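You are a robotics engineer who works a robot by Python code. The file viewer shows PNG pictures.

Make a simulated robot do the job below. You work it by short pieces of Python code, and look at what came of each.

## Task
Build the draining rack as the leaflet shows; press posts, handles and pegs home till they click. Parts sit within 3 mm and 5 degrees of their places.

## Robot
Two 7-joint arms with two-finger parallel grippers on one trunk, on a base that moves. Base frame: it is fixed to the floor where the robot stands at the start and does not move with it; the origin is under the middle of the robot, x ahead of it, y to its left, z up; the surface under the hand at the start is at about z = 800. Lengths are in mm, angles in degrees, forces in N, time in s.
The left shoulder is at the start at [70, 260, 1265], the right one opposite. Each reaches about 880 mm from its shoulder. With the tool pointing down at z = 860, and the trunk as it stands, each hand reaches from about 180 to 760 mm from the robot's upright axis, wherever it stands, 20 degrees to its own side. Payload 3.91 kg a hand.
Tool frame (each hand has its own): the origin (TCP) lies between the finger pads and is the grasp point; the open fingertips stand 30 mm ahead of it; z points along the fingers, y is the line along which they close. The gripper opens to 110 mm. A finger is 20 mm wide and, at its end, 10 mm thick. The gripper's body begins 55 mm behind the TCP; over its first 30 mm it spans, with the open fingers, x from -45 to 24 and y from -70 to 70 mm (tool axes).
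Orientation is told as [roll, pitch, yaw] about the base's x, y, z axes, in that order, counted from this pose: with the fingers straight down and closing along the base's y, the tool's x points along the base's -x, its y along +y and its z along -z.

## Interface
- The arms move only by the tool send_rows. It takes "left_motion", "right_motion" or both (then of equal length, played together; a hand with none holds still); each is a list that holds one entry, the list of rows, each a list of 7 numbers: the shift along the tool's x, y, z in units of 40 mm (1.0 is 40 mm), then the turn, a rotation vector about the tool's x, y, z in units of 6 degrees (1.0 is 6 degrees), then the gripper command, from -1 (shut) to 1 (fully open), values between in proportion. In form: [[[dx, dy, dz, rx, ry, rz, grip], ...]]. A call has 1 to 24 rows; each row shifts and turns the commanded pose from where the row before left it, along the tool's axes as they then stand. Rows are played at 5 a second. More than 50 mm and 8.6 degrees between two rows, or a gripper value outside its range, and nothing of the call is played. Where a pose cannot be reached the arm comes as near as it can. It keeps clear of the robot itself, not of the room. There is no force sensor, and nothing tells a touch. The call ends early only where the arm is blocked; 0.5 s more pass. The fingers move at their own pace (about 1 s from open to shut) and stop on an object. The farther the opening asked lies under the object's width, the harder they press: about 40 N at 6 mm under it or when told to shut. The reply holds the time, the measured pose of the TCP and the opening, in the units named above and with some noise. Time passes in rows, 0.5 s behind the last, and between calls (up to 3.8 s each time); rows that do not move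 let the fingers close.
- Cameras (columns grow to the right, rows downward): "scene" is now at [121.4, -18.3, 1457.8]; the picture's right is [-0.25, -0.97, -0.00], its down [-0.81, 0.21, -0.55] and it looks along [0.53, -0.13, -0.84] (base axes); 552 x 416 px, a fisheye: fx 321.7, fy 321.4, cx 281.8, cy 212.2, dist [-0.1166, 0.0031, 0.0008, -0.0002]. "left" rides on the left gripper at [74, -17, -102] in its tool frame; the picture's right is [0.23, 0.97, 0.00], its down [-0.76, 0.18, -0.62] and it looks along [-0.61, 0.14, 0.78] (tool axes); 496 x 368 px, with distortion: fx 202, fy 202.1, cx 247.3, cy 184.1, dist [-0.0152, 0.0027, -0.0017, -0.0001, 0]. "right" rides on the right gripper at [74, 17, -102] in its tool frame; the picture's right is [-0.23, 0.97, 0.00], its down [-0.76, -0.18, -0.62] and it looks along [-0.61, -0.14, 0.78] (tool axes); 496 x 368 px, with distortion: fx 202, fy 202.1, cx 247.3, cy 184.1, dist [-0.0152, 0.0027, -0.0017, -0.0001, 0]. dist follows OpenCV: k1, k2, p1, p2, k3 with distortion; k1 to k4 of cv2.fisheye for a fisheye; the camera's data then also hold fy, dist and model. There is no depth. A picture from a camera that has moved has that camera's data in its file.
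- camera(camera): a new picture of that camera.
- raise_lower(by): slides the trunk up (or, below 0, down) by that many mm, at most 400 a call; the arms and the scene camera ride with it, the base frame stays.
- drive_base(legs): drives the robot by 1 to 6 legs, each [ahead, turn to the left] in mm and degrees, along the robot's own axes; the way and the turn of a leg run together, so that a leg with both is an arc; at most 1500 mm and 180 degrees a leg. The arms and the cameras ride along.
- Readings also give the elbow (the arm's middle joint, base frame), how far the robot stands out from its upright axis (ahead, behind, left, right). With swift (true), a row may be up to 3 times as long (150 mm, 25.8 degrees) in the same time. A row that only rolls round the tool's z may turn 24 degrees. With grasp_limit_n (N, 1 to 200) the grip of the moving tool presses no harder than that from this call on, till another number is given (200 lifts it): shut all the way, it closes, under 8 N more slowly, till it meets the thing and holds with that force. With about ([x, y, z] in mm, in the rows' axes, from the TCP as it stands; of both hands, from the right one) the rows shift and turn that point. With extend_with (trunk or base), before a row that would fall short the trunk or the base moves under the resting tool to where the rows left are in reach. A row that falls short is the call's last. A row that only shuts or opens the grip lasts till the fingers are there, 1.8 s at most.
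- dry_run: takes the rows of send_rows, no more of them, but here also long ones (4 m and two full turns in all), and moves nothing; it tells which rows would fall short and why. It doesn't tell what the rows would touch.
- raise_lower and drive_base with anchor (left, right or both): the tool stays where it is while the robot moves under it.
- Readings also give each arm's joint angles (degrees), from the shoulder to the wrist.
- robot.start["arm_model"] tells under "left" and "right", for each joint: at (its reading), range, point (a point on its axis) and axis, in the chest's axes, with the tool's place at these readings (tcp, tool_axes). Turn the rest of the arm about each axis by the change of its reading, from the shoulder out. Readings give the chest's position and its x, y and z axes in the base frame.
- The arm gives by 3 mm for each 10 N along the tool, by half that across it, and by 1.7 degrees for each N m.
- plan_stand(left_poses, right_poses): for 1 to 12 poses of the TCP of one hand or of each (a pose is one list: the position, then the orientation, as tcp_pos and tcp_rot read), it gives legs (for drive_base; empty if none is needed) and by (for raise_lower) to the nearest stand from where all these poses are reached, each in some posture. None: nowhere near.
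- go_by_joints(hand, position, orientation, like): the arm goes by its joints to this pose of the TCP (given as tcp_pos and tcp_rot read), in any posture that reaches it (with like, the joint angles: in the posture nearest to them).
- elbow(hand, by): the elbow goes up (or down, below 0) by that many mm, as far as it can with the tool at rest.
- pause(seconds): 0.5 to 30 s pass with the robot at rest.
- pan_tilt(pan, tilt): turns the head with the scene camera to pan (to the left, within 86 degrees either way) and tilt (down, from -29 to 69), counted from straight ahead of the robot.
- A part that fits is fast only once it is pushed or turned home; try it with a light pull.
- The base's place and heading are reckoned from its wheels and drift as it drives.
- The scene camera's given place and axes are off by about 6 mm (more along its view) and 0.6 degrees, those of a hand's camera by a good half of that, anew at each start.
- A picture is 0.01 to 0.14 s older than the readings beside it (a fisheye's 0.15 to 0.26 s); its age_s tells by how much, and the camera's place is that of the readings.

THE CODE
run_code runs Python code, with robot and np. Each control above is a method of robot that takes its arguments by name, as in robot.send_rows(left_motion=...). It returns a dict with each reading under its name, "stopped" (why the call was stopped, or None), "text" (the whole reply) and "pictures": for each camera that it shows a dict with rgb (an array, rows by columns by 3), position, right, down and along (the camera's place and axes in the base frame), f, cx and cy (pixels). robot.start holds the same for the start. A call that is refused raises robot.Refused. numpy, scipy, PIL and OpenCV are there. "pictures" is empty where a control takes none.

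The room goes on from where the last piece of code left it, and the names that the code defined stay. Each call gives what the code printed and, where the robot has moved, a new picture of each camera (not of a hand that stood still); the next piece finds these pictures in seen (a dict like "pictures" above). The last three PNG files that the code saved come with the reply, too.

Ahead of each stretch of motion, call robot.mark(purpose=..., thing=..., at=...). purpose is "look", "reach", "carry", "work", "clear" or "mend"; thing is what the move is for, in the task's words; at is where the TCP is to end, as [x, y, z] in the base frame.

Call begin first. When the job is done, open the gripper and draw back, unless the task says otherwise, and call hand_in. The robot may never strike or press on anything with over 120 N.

Request:
begin()

```text
The code runs in /workdir/runs/start0.
time_s: 0.0
left_tcp_pos: [590.7, 109.5, 1087.0]
left_tcp_rot: [0.0, -0.1, 0.0]
left_finger_gap: 110.0
left_joint angles: [106.3, 9.3, -103.7, 74.8, -83.6, 18.4, 154.6]
left_elbow: [435.1, 293.5, 1366.5]
right_tcp_pos: [443.8, -454.3, 1058.0]
right_tcp_rot: [-0.1, -0.1, 0.0]
right_finger_gap: 110.1
right_joint angles: [-40.4, 128.7, 23.7, 114.5, -57.1, 16.6, 140.8]
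right_elbow: [252.2, -546.3, 1432.2]
trunk travel left (down, up): [-775.0, 165.0]
robot x, y, heading: [1.3, 1.5, 0.2]
stands out: [641.0, 284.0, 366.0, 632.0]
chest position: [0.6, 0.2, 1266.2]
chest axes: [[1.0, 0.0, -0.0002], [0.0, 1.0, 0.0002], [0.0002, -0.0002, 1.0]]
head pan, tilt: [-14.2, 56.8]
at 0 s; pictures: scene, right, left
```

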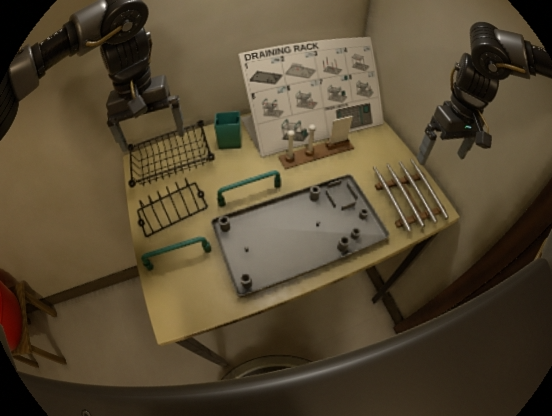

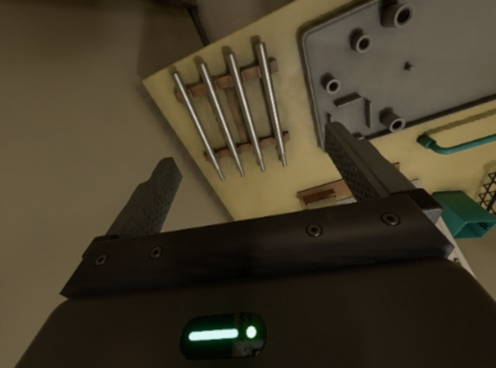

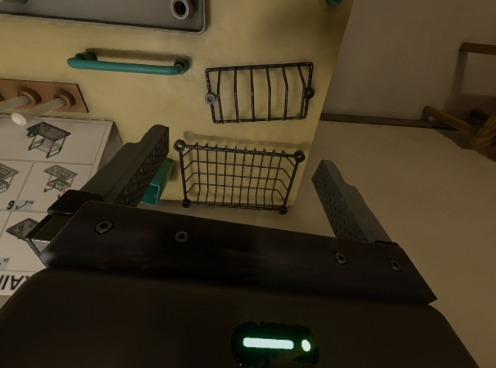

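```python
import cv2, os
from PIL import Image
print(robot.start.keys())
for k,v in robot.start.items():
    if k not in('pictures','text'): print(k,v)
for k,p in robot.start['pictures'].items():
    print(k,{a:(b if a!='rgb' else b.shape) for a,b in p.items()})
def zoom(p,box,s,name):
    im=p['rgb'] if isinstance(p,dict) else p
    x0,y0,x1,y1=box
    c=cv2.resize(im[y0:y1,x0:x1],None,fx=s,fy=s,interpolation=cv2.INTER_CUBIC)
    Image.fromarray(c).save(name)
P0=robot.start['pictures']
zoom(P0['scene'],(230,25,400,175),6,'a.png')
zoom(P0['scene'],(110,100,470,350),3,'b.png')
```

```text
dict_keys(['stopped', 'text', 'time_s', 'left_tcp_pos', 'left_tcp_rot', 'left_finger_gap', 'left_joint angles', 'left_elbow', 'right_tcp_pos', 'right_tcp_rot', 'right_finger_gap', 'right_joint angles', 'right_elbow', 'trunk travel left (down, up)', 'robot x, y, heading', 'stands out', 'chest position', 'chest axes', 'head pan, tilt', 'pictures', 'arm_model'])
stopped None
time_s 0.0
left_tcp_pos [590.7, 109.5, 1087.0]
left_tcp_rot [0.0, -0.1, 0.0]
left_finger_gap 110.0
left_joint angles [106.3, 9.3, -103.7, 74.8, -83.6, 18.4, 154.6]
left_elbow [435.1, 293.5, 1366.5]
right_tcp_pos [443.8, -454.3, 1058.0]
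right_tcp_rot [-0.1, -0.1, 0.0]
right_finger_gap 110.1
right_joint angles [-40.4, 128.7, 23.7, 114.5, -57.1, 16.6, 140.8]
right_elbow [252.2, -546.3, 1432.2]
trunk travel left (down, up) [-775.0, 165.0]
robot x, y, heading [1.3, 1.5, 0.2]
stands out [641.0, 284.0, 366.0, 632.0]
chest position [0.6, 0.2, 1266.2]
chest axes [[1.0, 0.0, -0.0002], [0.0, 1.0, 0.0002], [0.0002, -0.0002, 1.0]]
head pan, tilt [-14.2, 56.8]
arm_model {'left': {'at': [106.34, 9.31, -103.71, 74.81, -83.65, 18.37, 154.61], 'range': [[-66.0, 170.0], [-23.0, 147.0], [-147.0, 147.0], [2.0, 144.0], [-84.0, 84.0], [-115.0, 115.0], [-172.0, 172.0]], 'point': [[69.8, 188.0, 0.1], [69.8, 260.4, 0.0], [177.3, 278.7, 31.6], [434.8, 291.9, 99.5], [567.7, 99.6, 85.2], [589.9, 110.1, 11.6], [589.9, 110.0, -43.4]], 'axis': [[0.0, -1.0, 0.0002], [-0.2815, 0.0002, 0.9596], [-0.9469, -0.1618, -0.2778], [0.2367, 0.2338, -0.943], [-0.8568, -0.4074, -0.316], [-0.4291, 0.9033, -0.0011], [-0.0013, 0.0006, 1.0]], 'slides': [False, False, False, False, False, False, False], 'tcp': [590.1, 109.9, -178.4], 'tool_axes': [[-1.0, -0.0003, -0.0013], [-0.0003, 1.0, -0.0006], [0.0013, -0.0006, -1.0]]}, 'right': {'at': [-40.43, 128.66, 23.69, 114.52, -57.12, 16.57, 140.78], 'range': [[-66.0, 170.0], [-23.0, 147.0], [-147.0, 147.0], [2.0, 144.0], [-84.0, 84.0], [-115.0, 115.0], [-172.0, 172.0]], 'point': [[69.8, -187.6, 0.1], [69.8, -259.9, 0.1], [115.7, -348.6, 54.1], [251.0, -547.6, 169.1], [425.1, -438.2, 57.2], [442.3, -452.3, -17.1], [442.3, -452.3, -72.1]], 'axis': [[0.0, -1.0, 0.0002], [-0.7613, 0.0001, 0.6484], [0.405, -0.7808, 0.4757], [0.1578, 0.5722, 0.8048], [0.7422, -0.6063, 0.2856], [0.6327, 0.7744, -0.0001], [0.0001, -0.0003, -1.0]], 'slides': [False, False, False, False, False, False, False], 'tcp': [442.3, -452.3, -207.1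], 'tool_axes': [[-1.0, 0.0005, -0.0001], [0.0005, 1.0, -0.0003], [0.0001, -0.0003, -1.0]]}}
scene {'position': array([ 121.4,  -18.3, 1457.8]), 'right': array([-2.458e-01, -9.693e-01, -1.000e-04]), 'down': array([-0.8114,  0.2058, -0.5471]), 'along': array([ 0.5303, -0.1344, -0.8371]), 'f': 321.7, 'cx': 281.8, 'cy': 212.2, 'fy': 321.4, 'dist': array([-0.1166,  0.0031,  0.0008, -0.0002]), 'model': 'fisheye', 'age_s': 0.243, 'rgb': (416, 552, 3)}
right {'position': array([ 369.1, -435.9, 1157.2]), 'right': array([ 2.293e-01,  9.733e-01, -2.000e-04]), 'down': array([ 0.7608, -0.1791,  0.6238]), 'along': array([ 0.6072, -0.1433, -0.7815]), 'f': 202.0, 'cx': 247.3, 'cy': 184.1, 'fy': 202.1, 'dist': array([-0.0152,  0.0027, -0.0017, -0.0001,  0.    ]), 'model': 'radial', 'age_s': 0.021, 'rgb': (368, 496, 3)}
left {'position': array([ 516. ,   90. , 1188.2]), 'right': array([-2.282e-01,  9.736e-01, -8.000e-04]), 'down': array([0.7613, 0.179 , 0.6232]), 'along': array([ 0.6069,  0.1416, -0.7821]), 'f': 202.0, 'cx': 247.3, 'cy': 184.1, 'fy': 202.1, 'dist': array([-0.0152,  0.0027, -0.0017, -0.0001,  0.    ]), 'model': 'radial', 'age_s': 0.024, 'rgb': (368, 496, 3)}
at 0 s; pictures: a.png, b.png
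```

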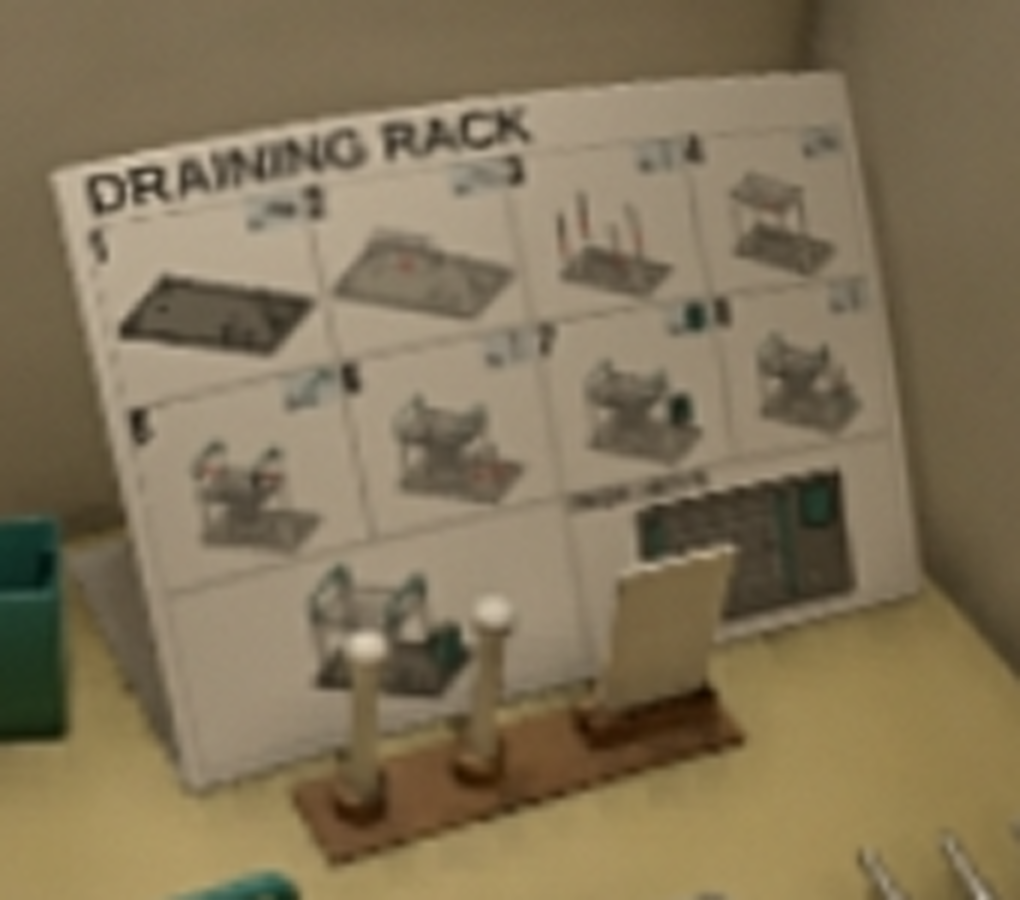

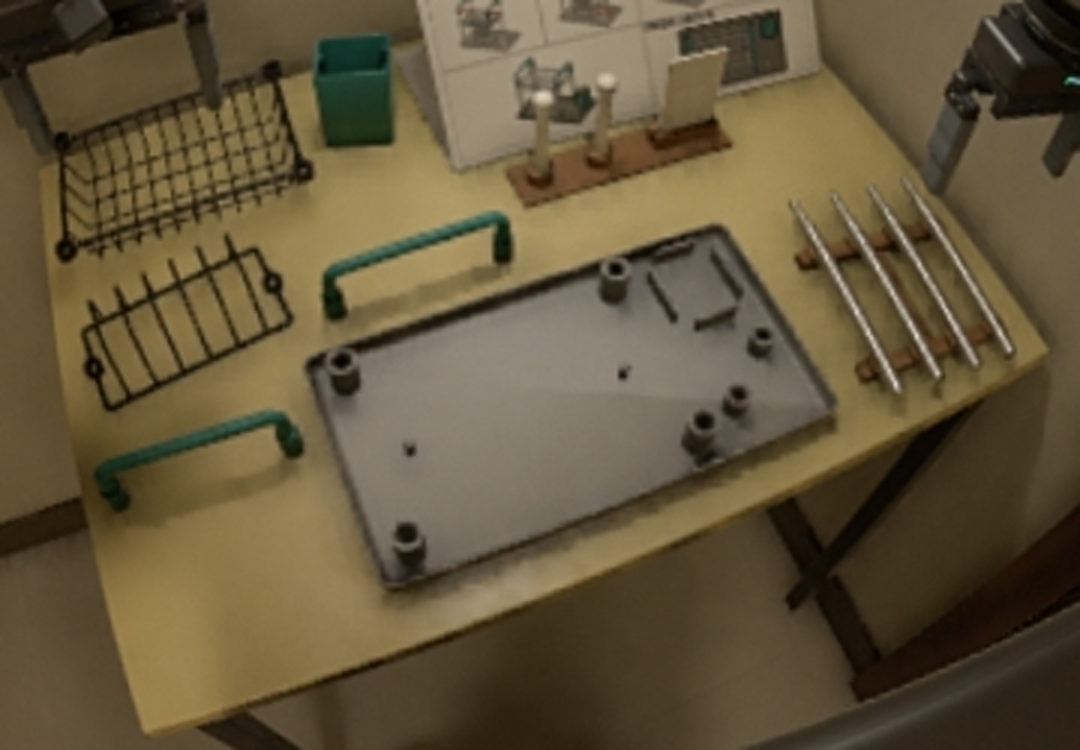

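```python
from scipy.spatial.transform import Rotation as Rot
from scipy.optimize import least_squares
np.set_printoptions(precision=2,suppress=True,linewidth=160)
def Kof(p): return np.array([[p['f'],0,p['cx']],[0,p['fy'],p['cy']],[0,0,1.]])
def Rof(p):
    R=np.array([p['right'],p['down'],p['along']],float)
    u,s,vt=np.linalg.svd(R); return u@vt
def proj(p,X):
    X=np.atleast_2d(np.array(X,float)); c=(X-p['position'])@Rof(p).T
    d=p['dist']
    if p['model']=='fisheye':
        r=np.hypot(c[:,0],c[:,1])+1e-12; th=np.arctan2(r,c[:,2])
        td=th*(1+d[0]*th**2+d[1]*th**4+d[2]*th**6+d[3]*th**8)
        x=c[:,0]/r*td;y=c[:,1]/r*td
    else:
        a=c[:,0]/c[:,2];b=c[:,1]/c[:,2];r2=a*a+b*b
        k=1+d[0]*r2+d[1]*r2**2+d[4]*r2**3
        x=a*k+2*d[2]*a*b+d[3]*(r2+2*a*a); y=b*k+d[2]*(r2+2*b*b)+2*d[3]*a*b
    return np.stack([x*p['f']+p['cx'],y*p['fy']+p['cy']],1)
def ray(p,uv):
    uv=np.array(uv,float).reshape(-1,1,2)
    if p['model']=='fisheye': n=cv2.fisheye.undistortPoints(uv,Kof(p),np.array(p['dist'],float))
    else: n=cv2.undistortPoints(uv,Kof(p),np.array(p['dist'],float))
    n=n.reshape(-1,2); d=np.c_[n,np.ones(len(n))]@Rof(p)
    return d/np.linalg.norm(d,axis=1,keepdims=True)
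def onz(p,uv,z):
    d=ray(p,uv); t=(z-p['position'][2])/d[:,2]
    return p['position']+d*t[:,None]
def tri(obs):
    A=np.zeros((3,3));b=np.zeros(3)
    for p,uv in obs:
        d=ray(p,uv)[0];M=np.eye(3)-np.outer(d,d);A+=M;b+=M@p['position']
    X=np.linalg.solve(A,b)
    return X,[ (proj(p,X)[0]-np.array(uv)).round(1).tolist() for p,uv in obs]
def avg(cam,n=8):
    ps=[robot.camera(camera=cam)['pictures'][cam] for i in range(n)]
    p=dict(ps[0]); p['rgb']=np.mean([q['rgb'].astype(np.float32) for q in ps],0).round().clip(0,255).astype(np.uint8)
    for k in('position','right','down','along'): p[k]=np.mean([q[k] for q in ps],0)
    p['rgbf']=np.mean([q['rgb'].astype(np.float32) for q in ps],0)
    return p
def zoom(p,box,s,name,gain=1.0,gam=1.0,pts=None,ticks=True,lines=None):
    im=p.get('rgbf',p['rgb']) if isinstance(p,dict) else p
    x0,y0,x1,y1=[int(v) for v in box]
    x0=max(x0,0);y0=max(y0,0);x1=min(x1,im.shape[1]);y1=min(y1,im.shape[0])
    c=cv2.resize(im[y0:y1,x0:x1].astype(np.float32),None,fx=s,fy=s,interpolation=cv2.INTER_CUBIC)
    c=(255*np.clip(c*gain/255,0,1)**gam).astype(np.uint8).copy()
    T=lambda u,v:(int(round(((u-x0+.5)*s-.5)*16)),int(round(((v-y0+.5)*s-.5)*16)))
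    if ticks:
        st=10 if s>=5 else 20 if s>=2.5 else 50
        for u in range((x0//st+1)*st,x1,st):
            X=int((u-x0+.5)*s);cv2.line(c,(X,0),(X,6),(255,255,0),1);cv2.putText(c,str(u),(X-12,18),0,.38,(255,255,0),1,cv2.LINE_AA)
        for v in range((y0//st+1)*st,y1,st):
            Y=int((v-y0+.5)*s);cv2.line(c,(0,Y),(6,Y),(255,255,0),1);cv2.putText(c,str(v),(8,Y+4),0,.38,(255,255,0),1,cv2.LINE_AA)
    if lines is not None:
        for L in lines:
            cv2.polylines(c,[np.array([T(*q) for q in L],np.int32)],False,(255,0,255),1,cv2.LINE_AA,4)
    if pts is not None:
        for u,v in pts: cv2.circle(c,T(u,v),32,(255,0,0),-1,cv2.LINE_AA,4)
    if name: Image.fromarray(c).save(name)
    return c
S0=avg('scene',12);L0=avg('left',12);R0=avg('right',12)
zoom(S0,(230,25,400,175),6,'a.png',1.4)
zoom(L0,(0,0,360,300),3,'b.png',1.5)
zoom(R0,(130,0,496,260),3,'c.png',1.5)
print(robot.camera(camera='scene')['text'])
```

```text
taken
at 0 s; pictures: a.png, b.png, c.png
```

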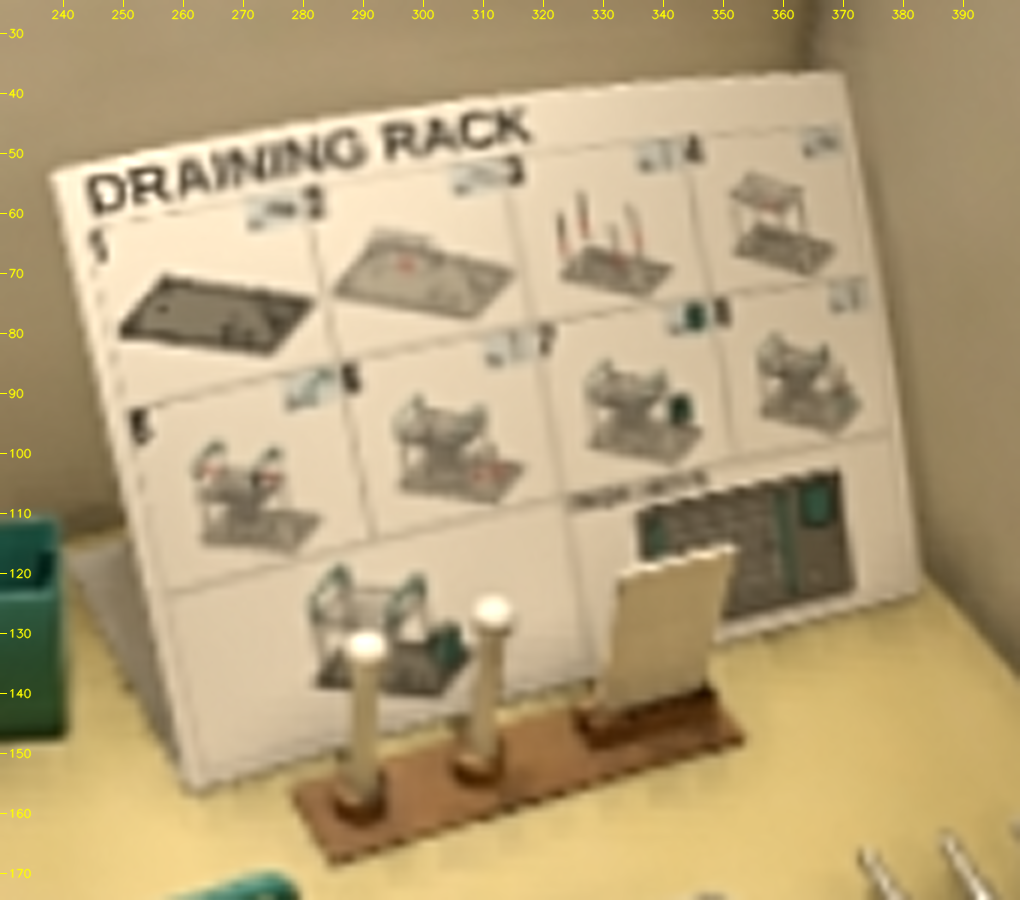

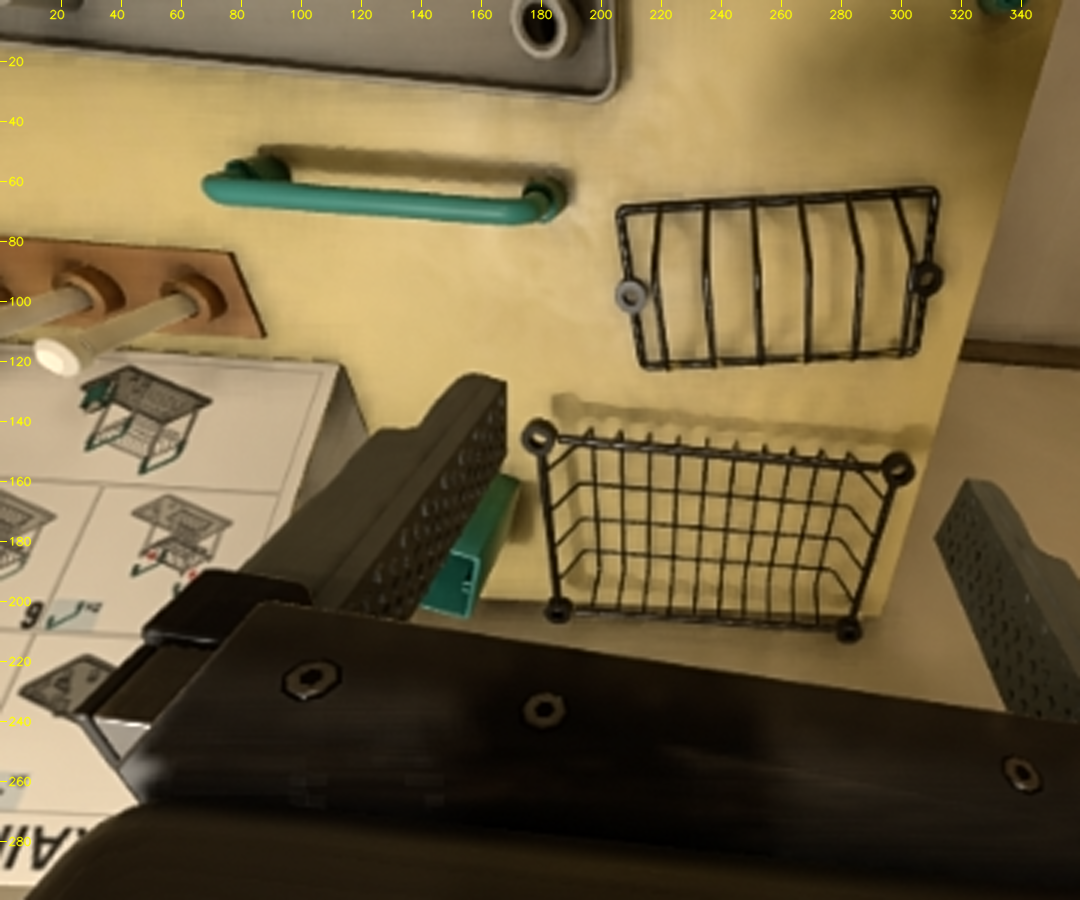

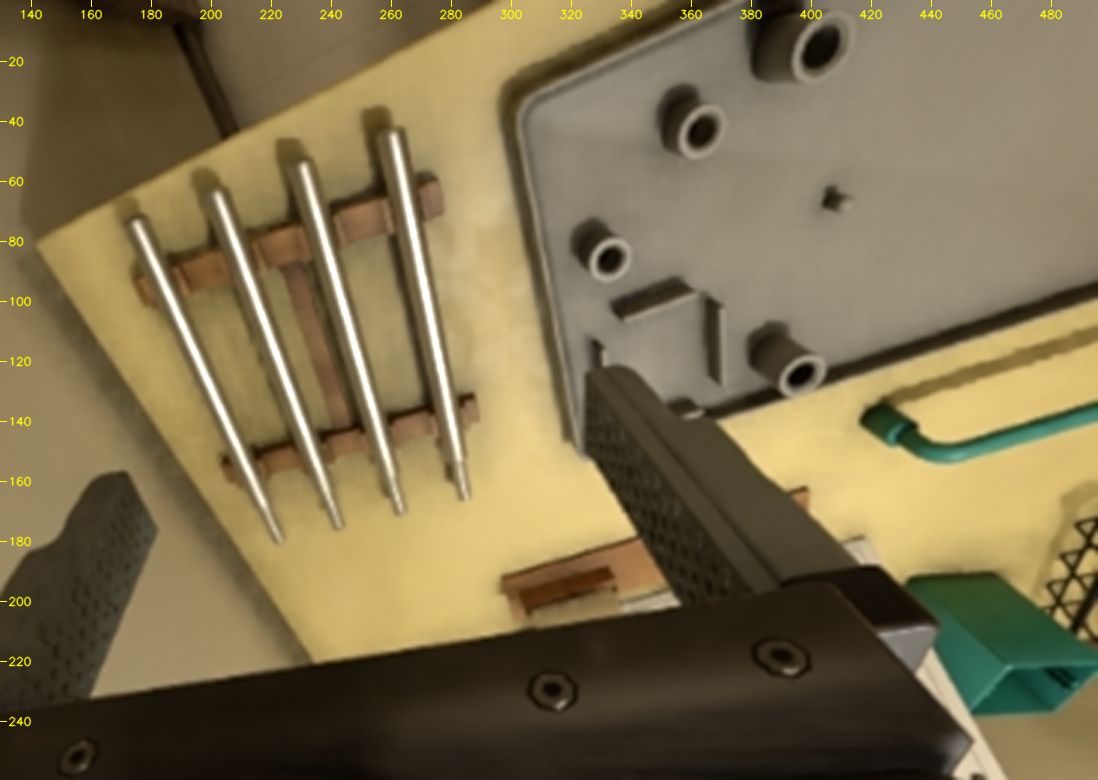

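```python
zoom(S0,(200,165,400,305),6,'a.png',1.6)
zoom(S0,(115,100,295,280),6,'b.png',1.6)
zoom(S0,(340,140,470,250),8,'c.png',1.5)
```

```text
at 0 s; pictures: a.png, b.png, c.png
```

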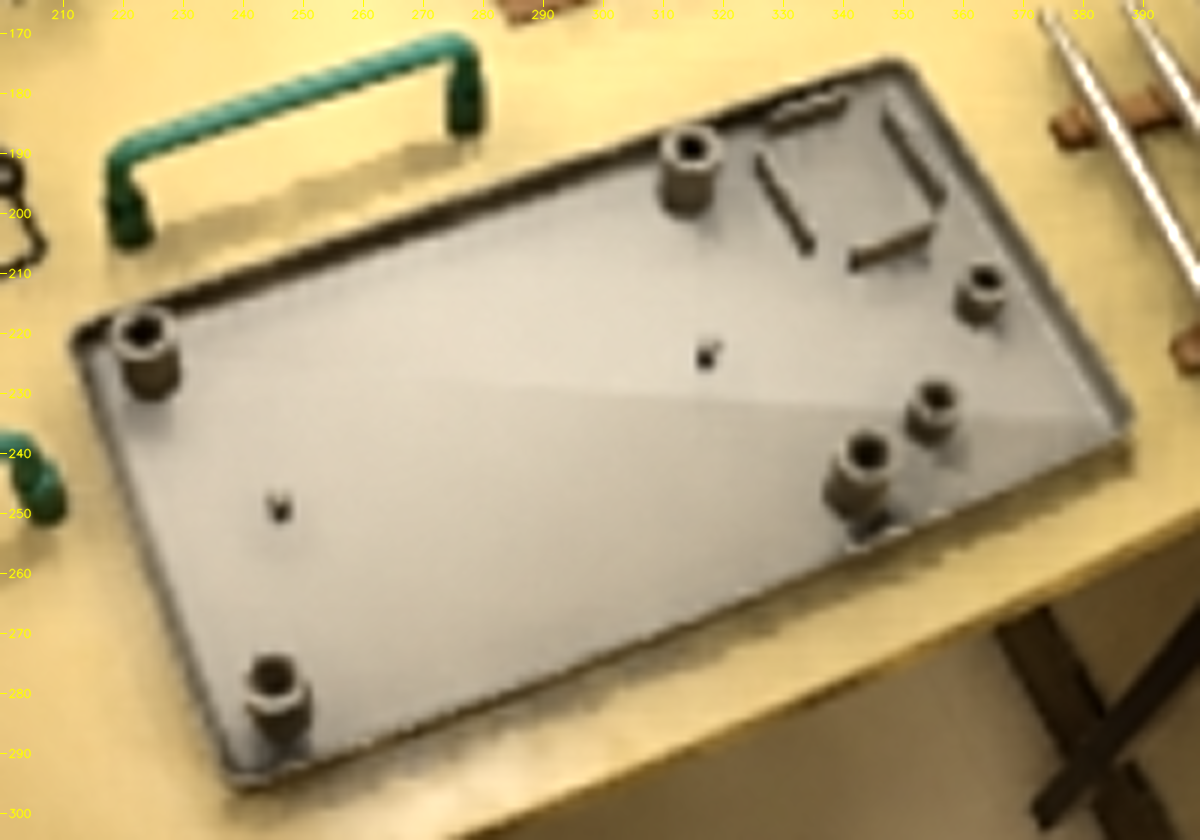

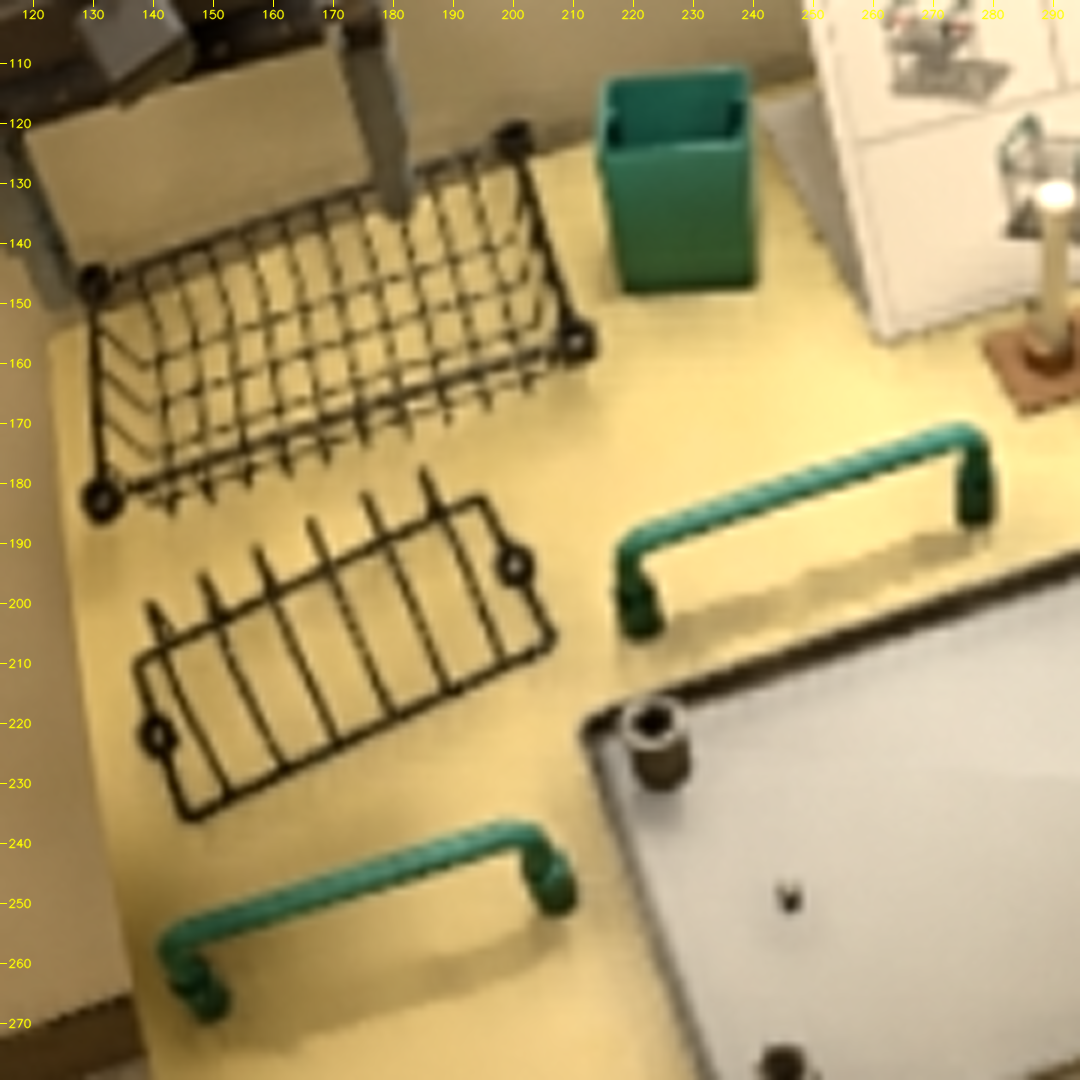

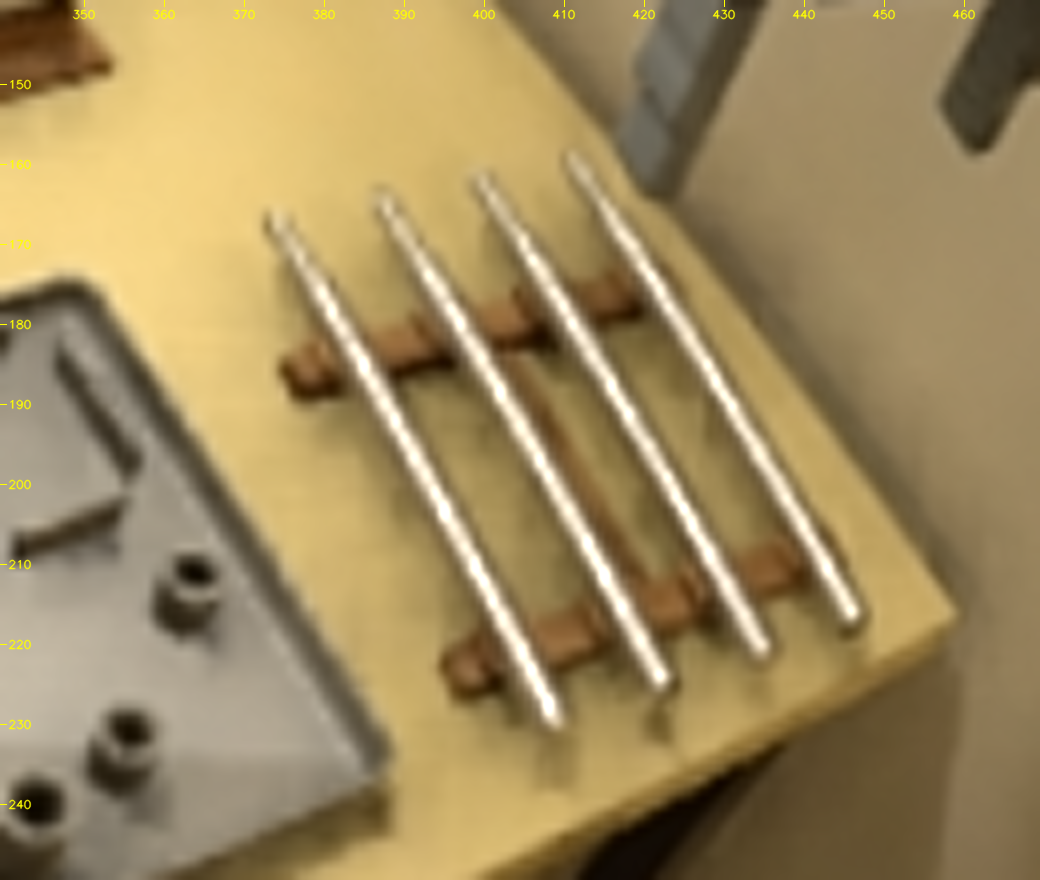

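```python
def px(x0,y0,s): return lambda X,Y:(x0+(X+.5)/s-.5,y0+(Y+.5)/s-.5)
sa=px(200,165,6);sb=px(115,100,6);sc=px(340,140,8);sl=px(230,25,6)
lb=px(0,0,3);rc=px(130,0,3)
T={
'sockFL':[(S0,sa(144,330)),(L0,lb(541,24))],
'sockFR':[(S0,sa(689,148)),(R0,rc(801,373))],
'sockNR':[(S0,sa(869,451)),(R0,rc(821,45))],
'peg1':[(S0,sa(937,397)),(R0,rc(701,131))],
'peg2':[(S0,sa(985,279)),(R0,rc(609,258))],
'pinR':[(S0,sa(709,347)),(R0,rc(845,203))],
'rackR':[(S0,sb(514,566)),(L0,lb(631,296))],
'rackL':[(S0,sb(158,735)),(L0,lb(927,278))],
'baskNR':[(S0,sb(576,341)),(L0,lb(539,437))],
'baskNL':[(S0,sb(102,500)),(L0,lb(898,468))],
'baskFR':[(S0,sb(513,136)),(L0,lb(558,609))],
'baskFL':[(S0,sb(93,282)),(L0,lb(849,629))],
'pegtop':[(S0,sl(366,646)),(L0,lb(53,355))],
'tablecorner':[(S0,sc(958,610)),(R0,rc(37,242))],
'post1n':[(S0,sc(556,726)),(R0,rc(393,128))],
'post1f':[(S0,sc(273,214)),(R0,rc(464,500))],
'post4n':[(S0,sc(853,622)),(R0,rc(135,216))],
'post4f':[(S0,sc(570,153)),(R0,rc(280,542))],
'standcorner':[(S0,sl(294,795)),(L0,lb(265,336))],
'standcorner2':[(S0,sl(334,862)),(L0,lb(232,253))],
'leafBL':[(S0,sl(194,794)),(L0,lb(340,365))],
}
for k,o in T.items(): print(k,*tri(o))
print(onz(S0,[sa(272,675),sa(279,500)],830))
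for n,uv in dict(h1a=sb(640,625),h1b=sb(975,512),h2a=sb(208,1005),h2b=sb(555,897),cupa=sb(622,293),cupb=sb(757,288),leafBR=sl(920,595),leafBL=sl(194,794)).items(): print(n,onz(S0,uv,800))
```

```text
sockFL [517.02  10.72 858.98] [[2.0, -1.8], [4.7, -1.3]]
sockFR [ 563.61 -215.15  824.25] [[0.6, 1.7], [0.7, 2.5]]
sockNR [ 409.18 -239.57  827.18] [[1.1, 1.7], [1.2, 3.7]]
peg1 [ 431.62 -279.51  812.76] [[1.0, 1.5], [1.2, 3.0]]
peg2 [ 479.44 -320.36  811.34] [[0.9, 1.5], [1.1, 2.6]]
pinR [ 481.54 -199.77  804.51] [[0.7, 1.4], [0.7, 2.5]]
rackR [621.78  58.13 836.34] [[2.2, -1.9], [4.2, -1.3]]
rackL [580.85 222.51 823.52] [[3.6, -0.5], [5.8, 1.2]]
baskNR [693.53  18.88 885.24] [[0.8, -1.3], [1.9, -1.3]]
baskNL [681.25 237.04 864.94] [[3.6, -0.2], [5.3, 1.8]]
baskFR [800.6   36.64 912.99] [[-0.1, 0.2], [-0.2, 0.3]]
baskFL [805.37 245.52 884.45] [[3.2, 0.1], [4.3, 2.0]]
pegtop [ 676.77 -181.31  930.08] [[0.1, -0.5], [0.7, -0.8]]
tablecorner [ 403.06 -618.15  793.26] [[1.1, 0.4], [2.4, 1.3]]
post1n [ 397.85 -420.17  808.34] [[1.2, 1.2], [2.0, 2.8]]
post1f [ 620.59 -413.84  801.06] [[0.3, 1.0], [0.4, 1.3]]
post4n [ 403.4  -554.91  808.6 ] [[1.3, 0.7], [2.7, 2.0]]
post4f [ 628.05 -552.33  798.56] [[0.3, 0.8], [0.4, 1.1]]
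standcorner [ 696.96 -156.41  828.27] [[0.4, -1.1], [1.4, -1.3]]
standcorner2 [ 652.63 -163.24  828.6 ] [[0.4, -0.9], [1.3, -1.0]]
leafBL [ 702.45 -112.17  834.78] [[0.4, -1.0], [1.3, -1.1]]
[[379.9   -3.69 830.  ]
 [447.49 -20.   830.  ]]
h1a [[600.51  18.16 800.  ]]
h1b [[ 623.21 -132.86  800.  ]]
h2a [[463.72 222.95 800.  ]]
h2b [[481.11  70.83 800.  ]]
cupa [[800.28   1.53 800.  ]]
cupb [[784.45 -63.63 800.  ]]
leafBR [[ 794.87 -533.89  800.  ]]
leafBL [[ 731.22 -115.44  800.  ]]
at 0 s; pictures: none, as the robot has not moved
```

```python
r=robot.camera(camera='left'); print(r.keys())
for c in('left','right','scene'):
    for i in range(3):
        p=robot.camera(camera=c)['pictures'][c]; print(c,p['position'],np.array(p['along'])*100,np.array(p['right'])*100)
import inspect
print([a for a in dir(robot) if not a.startswith('_')])
AM=robot.start['arm_model']
RT0=np.diag([-1.,1,-1])
def Rrpy(rpy): return Rot.from_euler('xyz',rpy,degrees=True).as_matrix()@RT0
def rpyof(R): return Rot.from_matrix(R@RT0.T).as_euler('xyz',degrees=True)
def fk(h,q,full=False):
    m=AM[h];R=np.eye(3);t=np.zeros(3);pts=[];axs=[]
    for i in range(7):
        a=np.array(m['axis'][i]);a=a/np.linalg.norm(a);p=np.array(m['point'][i])
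        pts.append(R@p+t);axs.append(R@a)
        Ri=Rot.from_rotvec(a*np.radians(q[i]-m['at'][i])).as_matrix()
        t=R@(p-Ri@p)+t;R=R@Ri
    P=R@np.array(m['tcp'])+t;Q=R@np.array(m['tool_axes']).T
    return (P,Q,np.array(pts),np.array(axs)) if full else (P,Q)
for h in('left','right'):
    P,Q,pts,axs=fk(h,np.zeros(7),True);print(h,P,Q,pts,axs,sep='\n')
```

```text
dict_keys(['stopped', 'text', 'taken', 'pictures'])
left [ 516.    90.  1188.2] [ 60.69  14.16 -78.21] [-22.82  97.36  -0.08]
left [ 516.    90.  1188.2] [ 60.69  14.16 -78.21] [-22.82  97.36  -0.08]
left [ 516.    90.  1188.2] [ 60.69  14.16 -78.21] [-22.82  97.36  -0.08]
right [ 369.1 -435.9 1157.2] [ 60.72 -14.33 -78.15] [22.93 97.33 -0.02]
right [ 369.1 -435.9 1157.2] [ 60.72 -14.33 -78.15] [22.93 97.33 -0.02]
right [ 369.1 -435.9 1157.2] [ 60.72 -14.33 -78.15] [22.93 97.33 -0.02]
scene [ 121.4  -18.3 1457.8] [ 53.03 -13.44 -83.71] [-24.58 -96.93  -0.01]
scene [ 121.4  -18.3 1457.8] [ 53.03 -13.44 -83.71] [-24.58 -96.93  -0.01]
scene [ 121.4  -18.3 1457.8] [ 53.03 -13.44 -83.71] [-24.58 -96.93  -0.01]
['Refused', 'start']
left
[  69.94  260.12 -877.97]
[[-1.  0.  0.]
 [ 0.  1. -0.]
 [-0. -0. -1.]]
[[  69.8   188.      0.1 ]
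 [  69.72  260.4     0.11]
 [  69.8   260.3  -113.42]
 [ 100.79  260.23 -378.25]
 [  69.82  260.2  -610.38]
 [  69.79  260.14 -687.97]
 [  69.89  260.16 -742.97]]
[[ 0. -1.  0.]
 [ 1.  0.  0.]
 [-0.  0.  1.]
 [-0. -1.  0.]
 [ 1. -0.  0.]
 [-0. -1.  0.]
 [-0.  0.  1.]]
right
[  69.92 -259.92 -877.92]
[[-1. -0.  0.]
 [-0.  1. -0.]
 [-0. -0. -1.]]
[[  69.8  -187.6     0.1 ]
 [  69.81 -259.9     0.1 ]
 [  69.77 -259.84 -113.43]
 [ 100.9  -259.91 -378.32]
 [  69.98 -259.96 -610.36]
 [  69.89 -259.94 -687.92]
 [  69.91 -259.96 -742.92]]
[[ 0. -1.  0.]
 [-1. -0. -0.]
 [ 0. -0. -1.]
 [ 0. -1.  0.]
 [-1. -0. -0.]
 [ 0. -1.  0.]
 [ 0. -0. -1.]]
at 0 s; pictures: none, as the robot has not moved
```

```python
import time
ST=dict(robot.start)
def chest(): return np.array(ST['chest position']),np.array(ST['chest axes']).T
def ik(h,P,R,q0,ch=None,w=0.02,marg=2):
    cp,cR=ch if ch is not None else chest()
    Pc=cR.T@(np.array(P)-cp);Rc=cR.T@R
    rg=np.array(AM[h]['range']);lo=rg[:,0]+marg;hi=rg[:,1]-marg
    q0=np.clip(np.array(q0,float),lo+1e-3,hi-1e-3)
    def f(q):
        p,r=fk(h,q); return np.r_[p-Pc,Rot.from_matrix(r@Rc.T).as_rotvec()*200,w*(q-q0)]
    def J(q):
        p,r,pts,ax=fk(h,q,True); k=np.pi/180
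        return np.r_[np.cross(ax,p-pts).T*k,ax.T*200*k,w*np.eye(7)]
    s=least_squares(f,q0,J,bounds=(lo,hi),max_nfev=60)
    return s.x,np.linalg.norm(s.fun[:6])
def ikall(h,P,R,n=12,ch=None):
    rg=np.array(AM[h]['range']);rs=np.random.RandomState(0);out=[]
    for i in range(n):
        q,e=ik(h,P,R,rs.uniform(rg[:,0],rg[:,1]),ch,w=0.003)
        if e<1: out.append(q)
    return np.array(sorted(out,key=lambda q:q[2]))
def Rz(a): return Rot.from_euler('z',a,degrees=True).as_matrix()
def Ry(a): return Rot.from_euler('y',a,degrees=True).as_matrix()
def Rx(a): return Rot.from_euler('x',a,degrees=True).as_matrix()
def ori(az,fwd,roll=0): return Rz(az)@Ry(-fwd)@Rz(roll)@RT0   # fwd: tilt of the fingers toward azimuth az
CAMOFF={}
for h in('left','right'):
    p=P0[h];R=Rrpy(ST[h+'_tcp_rot']);CAMOFF[h]=(R.T@(p['position']-ST[h+'_tcp_pos']),Rof(p)@R);print(CAMOFF[h])
def camat(h,P,R):
    p={k:v for k,v in P0[h].items() if k!='rgb'}
    p['position']=np.array(P)+R@np.array([74,17 if h=='right' else -17,-102.])
    M=CAMOFF[h][1]@R.T; p['right'],p['down'],p['along']=M;return p
# leaflet plane
BL=onz(S0,sl(194,794),800)[0];BR=onz(S0,sl(920,595),800)[0]
u=(BR-BL)/np.linalg.norm(BR-BL)
def f(x):
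    a,H=x;n=np.cross([0,0,1],u);v=np.array([0,0,1])*np.cos(a)+n*np.sin(a)
    return np.r_[proj(S0,BL+H*v)[0]-sl(52,172),proj(S0,BR+H*v)[0]-sl(841,72)]
s=least_squares(f,[.3,300]);print(np.degrees(s.x[0]),s.x[1],s.fun)
n=np.cross([0,0,1],u);v=np.array([0,0,1])*np.cos(s.x[0])+n*np.sin(s.x[0]);TL=BL+s.x[1]*v;TR=BR+s.x[1]*v
print(BL,BR,TL,TR)
for P,R in [([640,-330,1060],ori(20,55)),([660,-320,1080],ori(20,50)),([680,-320,1060],ori(20,55)),([660,-320,1040],ori(20,60))]:
    c=camat('right',P,R);print(P,c['position'],proj(c,[BL,BR,TL,TR]).round(0).tolist(),ik('right',P,R,ST['right_joint angles']))
```

```text
(array([  74.52,  -19.5 , -101.33]), array([[ 0.23,  0.97,  0.  ],
       [-0.76,  0.18, -0.62],
       [-0.61,  0.14,  0.78]]))
(array([ 74.53,  18.23, -99.36]), array([[-0.23,  0.97, -0.  ],
       [-0.76, -0.18, -0.62],
       [-0.61, -0.14,  0.78]]))
29.034425723443793 306.4173927878112 [ 0.21  0.2  -0.08 -0.28]
[ 731.22 -115.44  800.  ] [ 794.87 -533.89  800.  ] [ 878.24  -93.08 1067.91] [ 941.89 -511.53 1067.91]
[640, -330, 1060] [ 515.79 -357.12 1057.89] [[358.0, -59.0], [2.0, -12.0], [335.0, 162.0], [124.0, 203.0]] (array([-63.93, 127.93,  36.04, 109.4 ,  -5.12, -22.14, 113.08]), np.float64(0.01742157789538704))
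[660, -320, 1080] [ 536.06 -347.02 1088.88] [[354.0, -62.0], [-0.0, -22.0], [338.0, 165.0], [114.0, 204.0]] (array([-60.5 , 133.31,  37.2 , 105.  , -13.81, -15.85, 120.9 ]), np.float64(0.011886619444942301))
[680, -320, 1060] [ 555.79 -347.12 1057.89] [[379.0, -104.0], [-55.0, -54.0], [345.0, 161.0], [109.0, 207.0]] (array([-64.  , 136.02,  31.72, 101.36,  -1.01, -18.39, 118.52]), np.float64(0.01757360885286691))
[660, -320, 1040] [ 536.41 -346.89 1026.91] [[374.0, -96.0], [-60.0, -36.0], [337.0, 160.0], [115.0, 207.0]] (array([-64.  , 138.9 ,  19.19, 105.23,  17.02, -25.65, 115.58]), np.float64(0.036133593107130386))
at 0 s; pictures: none, as the robot has not moved
```

```python
def summ(qs):
    if len(qs)==0: return 'none'
    rg=np.array(AM['right']['range']);m=np.minimum(qs-rg[:,0],rg[:,1]-qs).min(1);i=m.argmax()
    return f'{len(qs)} best marg {m[i]:.0f} {qs[i].round(0)}'
socks={'FL':(535,15),'FR':(563,-215),'NL':(380,-4),'NR':(409,-240)}
t0=time.time()
for roll in(0,180):
  for a in (20,35):
    print('roll',roll,'a',a)
    for y in(-420,-555):
        print(' grasp',y,summ(ikall('right',[500,y,822],ori(0,-a,roll),8)))
    for k,(x,y) in socks.items():
        for az in (7,40,70):
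            print('  ',k,az,summ(ikall('right',[x,y,905],ori(az,90-a,roll),8)))
print(time.time()-t0)
```

```text
roll 0 a 20
 grasp -420 none
 grasp -555 none
   FL 7 4 best marg 13 [  77.    0. -134.  102.   10.  -92.  121.]
   FL 40 3 best marg 39 [ 48.  25. -95. 105.  23. -39.  50.]
   FL 70 1 best marg 2 [ 20.  -9.   8.  86. -82. -34.  13.]
   FR 7 4 best marg 31 [  3.  21. -28. 113.  16. -42.  16.]
   FR 40 3 best marg 39 [ 11.  37. -22. 105. -29. -14.  41.]
   FR 70 1 best marg 43 [  64.   52. -104.   89.    3.   26.   61.]
   NL 7 2 best marg 15 [-19.  -8. -54. 119.  53. -21. -33.]
   NL 40 4 best marg 18 [-10.  14. -43. 126.   5. -40.   2.]
   NL 70 1 best marg 2 [ -2.  -2.  -0. 118. -82. -29.  28.]
   NR 7 3 best marg 11 [-24.  21. -20. 133.  19. -35.   5.]
   NR 40 3 best marg 18 [  38.   67. -104.  126.   35.  -14.   43.]
   NR 70 2 best marg 18 [  70.   65. -129.  113.   19.   17.   51.]
roll 0 a 35
 grasp -420 none
 grasp -555 1 best marg 2 [  47.   26.   10.   29.  -18. -113.  -11.]
   FL 7 5 best marg 29 [ 57.  11. -90. 103. -35. -86. 121.]
   FL 40 3 best marg 37 [  65.   23. -102.  107.   -6.  -50.   85.]
   FL 70 2 best marg 37 [  74.   26. -110.   98.   -9.  -11.   75.]
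   FR 7 3 best marg 28 [  66.   45. -109.  116.    8.  -64.   92.]
   FR 40 3 best marg 37 [ 21.  39. -27. 107. -45. -28.  56.]
   FR 70 1 best marg 36 [  76.   51. -111.   94.  -10.   16.   64.]
   NL 7 2 best marg 3 [  37.   11.  -84.  124.  -47. -112.  123.]
   NL 40 5 best marg 14 [ 30.  25. -94. 130.  48. -65.  11.]
   NL 70 2 best marg 19 [  69.   32. -119.  125.    4.  -35.   65.]
   NR 7 2 best marg 6 [-15.  26. -27. 138.  26. -61.   5.]
   NR 40 3 best marg 12 [ -1.  58. -30. 132. -22. -31.  55.]
   NR 70 2 best marg 24 [  62.   69. -104.  120.  -11.    3.   53.]
roll 180 a 20
 grasp -420 3 best marg 6 [ 76.  -4. 108.  59.  78.  14.  34.]
 grasp -555 6 best marg 14 [ 79.  22. 133.  37.  65.  41.  24.]
   FL 7 4 best marg 23 [  73.    2. -119.  101.  -36.  -92.  -27.]
   FL 40 6 best marg 29 [  30.   23.  -69.  105.    9.  -37. -143.]
   FL 70 6 best marg 42 [  45.   29.  -73.   95.  -18.   -4. -130.]
   FR 7 7 best marg 25 [  48.   41. -105.  111.   59.  -52. -136.]
   FR 40 6 best marg 39 [  59.   54. -107.  105.   22.  -13. -115.]
   FR 70 4 best marg 40 [  47.   51.  -71.   88.  -21.   25. -132.]
   NL 7 1 best marg 19 [-11.  -3. -64. 119.  65. -23. 149.]
   NL 40 5 best marg 2 [  31.   26. -105.  126.   60.  -42. -170.]
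   NL 70 5 best marg 23 [   9.   27.  -40.  121.  -38.  -22. -145.]
   NR 7 none
   NR 40 4 best marg 18 [  21.   67.  -80.  126.   25.  -14. -138.]
   NR 70 4 best marg 31 [   9.   62.  -40.  113.  -26.   16. -140.]
roll 180 a 35
 grasp -420 none
 grasp -555 2 best marg 3 [  49.   25.   -7.   25.   25. -112.  132.]
   FL 7 7 best marg 30 [ 58.  10. -88. 102. -46. -85. -50.]
   FL 40 6 best marg 37 [  39.   22.  -67.  107.  -19.  -52. -118.]
   FL 70 5 best marg 47 [  51.   26.  -71.   97.  -36.  -16. -121.]
   FR 7 7 best marg 28 [  64.   45. -106.  116.    7.  -64.  -90.]
   FR 40 7 best marg 36 [  28.   46.  -42.  108.  -34.  -25. -119.]
   FR 70 5 best marg 45 [  56.   51.  -76.   93.  -33.   12. -127.]
   NL 7 5 best marg 7 [-14. -16. -55. 123.  73. -37. 127.]
   NL 40 5 best marg 2 [  23.   24.  -84.  130.   40.  -65. -170.]
   NL 70 5 best marg 19 [  23.   28.  -49.  125.  -50.  -37. -124.]
   NR 7 5 best marg 6 [ -20.    2.    6.  138.  -25.  -61. -161.]
   NR 40 4 best marg 12 [  -8.   48.  -13.  132.  -38.  -31. -125.]
   NR 70 5 best marg 25 [   9.   56.  -24.  119.  -51.   -0. -134.]
12.281425714492798
at 0 s; pictures: none, as the robot has not moved
```

```python
def rodr(a,th):
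    K=np.array([[0,-a[2],a[1]],[a[2],0,-a[0]],[-a[1],a[0],0]])
    return np.eye(3)+np.sin(th)[:,None,None]*K+(1-np.cos(th))[:,None,None]*(K@K)
def fkv(h,Q):
    m=AM[h];N=len(Q);R=np.tile(np.eye(3),(N,1,1));t=np.zeros((N,3));pts=np.zeros((N,7,3));axs=np.zeros((N,7,3))
    for i in range(7):
        a=np.array(m['axis'][i]);a=a/np.linalg.norm(a);p=np.array(m['point'][i])
        pts[:,i]=R@p+t;axs[:,i]=R@a
        Ri=rodr(a,np.radians(Q[:,i]-m['at'][i]))
        t=np.einsum('nij,nj->ni',R,p-Ri@p)+t;R=R@Ri
    return R@np.array(m['tcp'])+t,R@np.array(m['tool_axes']).T,pts,axs
RG=np.array(AM['right']['range'])
def ikv(h,P,R,Q0,ch=None,it=40,marg=1):
    cp,cR=ch if ch is not None else chest()
    Pc=cR.T@(np.array(P,float)-cp);Rc=cR.T@R;Q=np.array(Q0,float).reshape(-1,7).copy()
    lo=RG[:,0]+marg;hi=RG[:,1]-marg
    for k in range(it):
        p,r,pts,ax=fkv(h,Q)
        e=np.c_[Pc-p,Rot.from_matrix(Rc@r.transpose(0,2,1)).as_rotvec()*200]
        J=np.concatenate([np.cross(ax,p[:,None]-pts),ax*200],2).transpose(0,2,1)
        def step(J): return np.einsum('nji,nj->ni',J,np.linalg.solve(J@J.transpose(0,2,1)+np.eye(6)*(25+.05*(e**2).sum(1))[:,None,None],e[...,None])[...,0])
        dq=step(J);blk=((Q<=lo+1e-6)&(dq<0))|((Q>=hi-1e-6)&(dq>0))
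        dq=step(J*(~blk)[:,None,:])
        Q=np.clip(Q+np.degrees(dq),lo,hi)
    p,r,pts,ax=fkv(h,Q)
    e=np.c_[Pc-p,Rot.from_matrix(Rc@r.transpose(0,2,1)).as_rotvec()*200]
    return Q,np.linalg.norm(e,axis=1),pts@cR.T+cp
def ikall(h,P,R,n=150,ch=None):
    Q,e,_=ikv(h,P,R,np.random.RandomState(0).uniform(RG[:,0],RG[:,1],(n,7)),ch,50)
    Q=Q[e<1];return Q[np.argsort(Q[:,2])]
def margin(Q): return np.minimum(Q-RG[:,0],RG[:,1]-Q).min(-1)
t0=time.time()
for dz in(0,120):
  ch=(chest()[0]+[0,0,dz],chest()[1])
  for roll in(0,180):
    for a in (0,15,30):
      for x,y in((480,-420),(480,-555)):
        print(dz,roll,a,y,summ(ikall('right',[x,y,822],ori(0,-a,roll),ch=ch)))
print(time.time()-t0)
print(robot.plan_stand(right_poses=[[480,-420,822,*rpyof(ori(0,-30))]]))
```

```text
0 0 0 -420 68 best marg 28 [  84.   51. -119.   92.  -56.   -5.  131.]
0 0 0 -555 95 best marg 28 [  82.   59. -119.   75.  -55.    5.  109.]
0 0 15 -420 32 best marg 21 [  86.   41. -126.   77.  -63.   14.  128.]
0 0 15 -555 34 best marg 19 [  82.   45. -128.   55.  -65.   22.  103.]
0 0 30 -420 34 best marg 15 [  83.    3.  132.   59.   63.   41. -153.]
0 0 30 -555 40 best marg 10 [  54.   22.  -12.   12.   67. -105.  -87.]
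0 180 0 -420 77 best marg 24 [  79.   52. -112.   91.  -60.   -7.  -51.]
0 180 0 -555 92 best marg 27 [  83.   59. -120.   75.  -54.    5.  -71.]
0 180 15 -420 51 best marg 19 [  84.   41. -124.   77.  -65.   13.  -53.]
0 180 15 -555 48 best marg 18 [ 84.  16. 129.  59.  57.  27.  10.]
0 180 30 -420 49 best marg 15 [ 81.   2. 127.  56.  69.  38.  31.]
0 180 30 -555 31 best marg 8 [  54.   22.  -13.   13.   67. -107.   93.]
120 0 0 -420 80 best marg 36 [  64.   44. -111.   72.  -48.   -7.  119.]
120 0 0 -555 78 best marg 35 [ 23.  24.  30.  51. -48. -80.  11.]
120 0 15 -420 75 best marg 26 [  67.   32. -121.   53.  -58.   15.  117.]
120 0 15 -555 72 best marg 29 [ 34.  27.  18.  33. -36. -86.   4.]
120 0 30 -420 42 best marg 19 [ 41.  18.  10.  21. -50. -96.  30.]
120 0 30 -555 none
120 180 0 -420 102 best marg 35 [  63.   44. -109.   72.  -49.   -7.  -61.]
120 180 0 -555 100 best marg 38 [  61.   48. -108.   52.  -46.    7.  -80.]
120 180 15 -420 97 best marg 25 [  68.   32. -122.   53.  -57.   15.  -62.]
120 180 15 -555 81 best marg 30 [ 37.  19.  18.  32.  38. -85. 117.]
120 180 30 -420 45 best marg 19 [  41.   18.   11.   22.  -50.  -96. -150.]
120 180 30 -555 none
2.3407883644104004
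{'stopped': None, 'text': 'legs: []\nby: -200.0', 'legs': [], 'by': -200.0, 'pictures': {}}
at 0 s; pictures: scene
```

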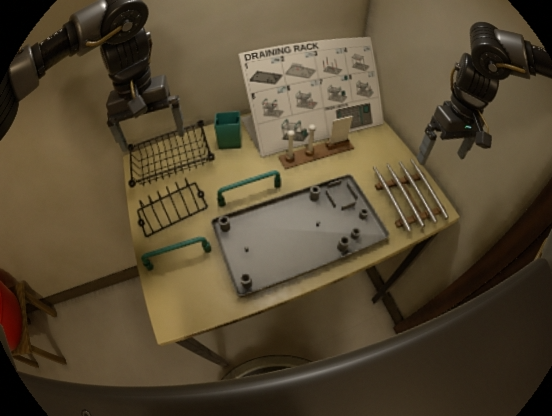

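```python
zoom(S0,(0,0,552,416),2,'a.png',1.8,0.8)
print('right wall base',onz(S0,[(395,331),(440,300),(500,265),(385,305)],0))
print('back wall base',onz(S0,[(50,305),(130,285)],0))
print('table',onz(S0,[(157,343),(459,216),(123,156),(384,123)],800))
CMD={h:(np.array(ST[h+'_tcp_pos'],float),Rrpy(ST[h+'_tcp_rot'])) for h in('left','right')}
GRIP={'left':1.0,'right':1.0}
def g(mm): return float(np.clip(mm/55-1,-1,1))
def torows(poses,start):
    P,R=start;rows=[]
    for P2,R2,gr in poses:
        rows.append([*(R.T@(P2-P)/40),*(np.degrees(Rot.from_matrix(R.T@R2).as_rotvec())/6),gr]);P,R=P2,R2
    return [[float(x) for x in r] for r in rows]
def dry(h,wps):
    rows=torows([(np.array(P,float),R,GRIP[h]) for P,R in wps],CMD[h])
    r=robot.dry_run(**{h+'_motion':[rows]});print(r['text']);return r
look=(np.array([700,-330,1050.]),ori(12,42))
c=camat('right',*look);print(c['position'],proj(c,[BL,BR,TL,TR]).round(0).tolist())
dry('right',[look])
dry('right',[look,([520,-420,950],ori(0,-10)),([520,-420,822],ori(0,-10))])
dry('right',[([520,-420,950],ori(0,-10)),([520,-420,822],ori(0,-10))])
print(ikall('right',*look)[::4].round(0))
```

```text
right wall base [[  243.47  -614.58     0.  ]
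 [  303.17  -924.93     0.  ]
 [  325.01 -1480.94     0.  ]
 [  391.78  -609.85     0.  ]]
back wall base [[ 732.91 1302.33   -0.  ]
 [ 794.61  644.24    0.  ]]
table [[ 272.99  225.62  800.  ]
 [ 402.25 -607.27  800.  ]
 [ 875.13  320.57  800.  ]
 [ 797.98 -539.88  800.  ]]
[ 575.91 -339.   1076.29] [[406.0, -68.0], [55.0, 25.0], [394.0, 191.0], [141.0, 232.0]]
every row is in reach
right hand would fall short: row 3 (row 3: joint 1, 2 at its end (1 is at the shoulder); short by 122.0 mm and 0.0 degrees; another posture of the arm reaches the last pose; with extend_with the robot looks for a place from which the rows are in reach)
right hand would fall short: row 2 (row 2: joint 1, 2 at its end (1 is at the shoulder); short by 126.0 mm and 0.0 degrees; another posture of the arm reaches the last pose; with extend_with the robot looks for a place from which the rows are in reach)
[[ 117.   36. -146.   93.  -19.  -10.  134.]
 [ 110.   42. -131.   92.  -29.  -12.  127.]
 [  90.   48.  -93.   90.  -49.  -19.  113.]
 [  74.   46.  -65.   88.  -62.  -27.  104.]
 [  69.   44.  -55.   87.  -66.  -31.  101.]
 [  64.   42.  -45.   86.  -71.  -35.   97.]
 [  60.   38.  -35.   85.  -76.  -39.   94.]
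 [  56.   33.  -21.   83.  -82.  -46.   89.]
 [  50.    3.   -0.   83.   83. -101.  -92.]
 [  49.    2.    2.   85.   76. -100.  -86.]
 [  46.   -1.    9.   90.   50.  -98.  -68.]
 [  44.   -3.   13.   92.   35.  -97.  -57.]
 [  44.   -4.   16.   92.   26.  -97.  -51.]
 [ -62.  146.   30.   93.  -16.   -9.  136.]
 [  45.   -8.   30.   93.  -16.  -96.  -23.]
 [ -65.  142.   38.   93.  -22.  -10.  132.]
 [  50.   -9.   42.   89.  -52.  -98.    2.]
 [  55.   -8.   51.   84.  -80. -101.   23.]
 [  55.   -8.   52.   83.  -83. -101.   25.]
 [  55.   -8.   52.   83.  -83. -101.   25.]
 [  89.  -22.   88.   84.   78.  -41. -159.]
 [ 104.  -18.  117.   88.   62.  -27. -171.]]
at 0 s; pictures: scene, a.png
```

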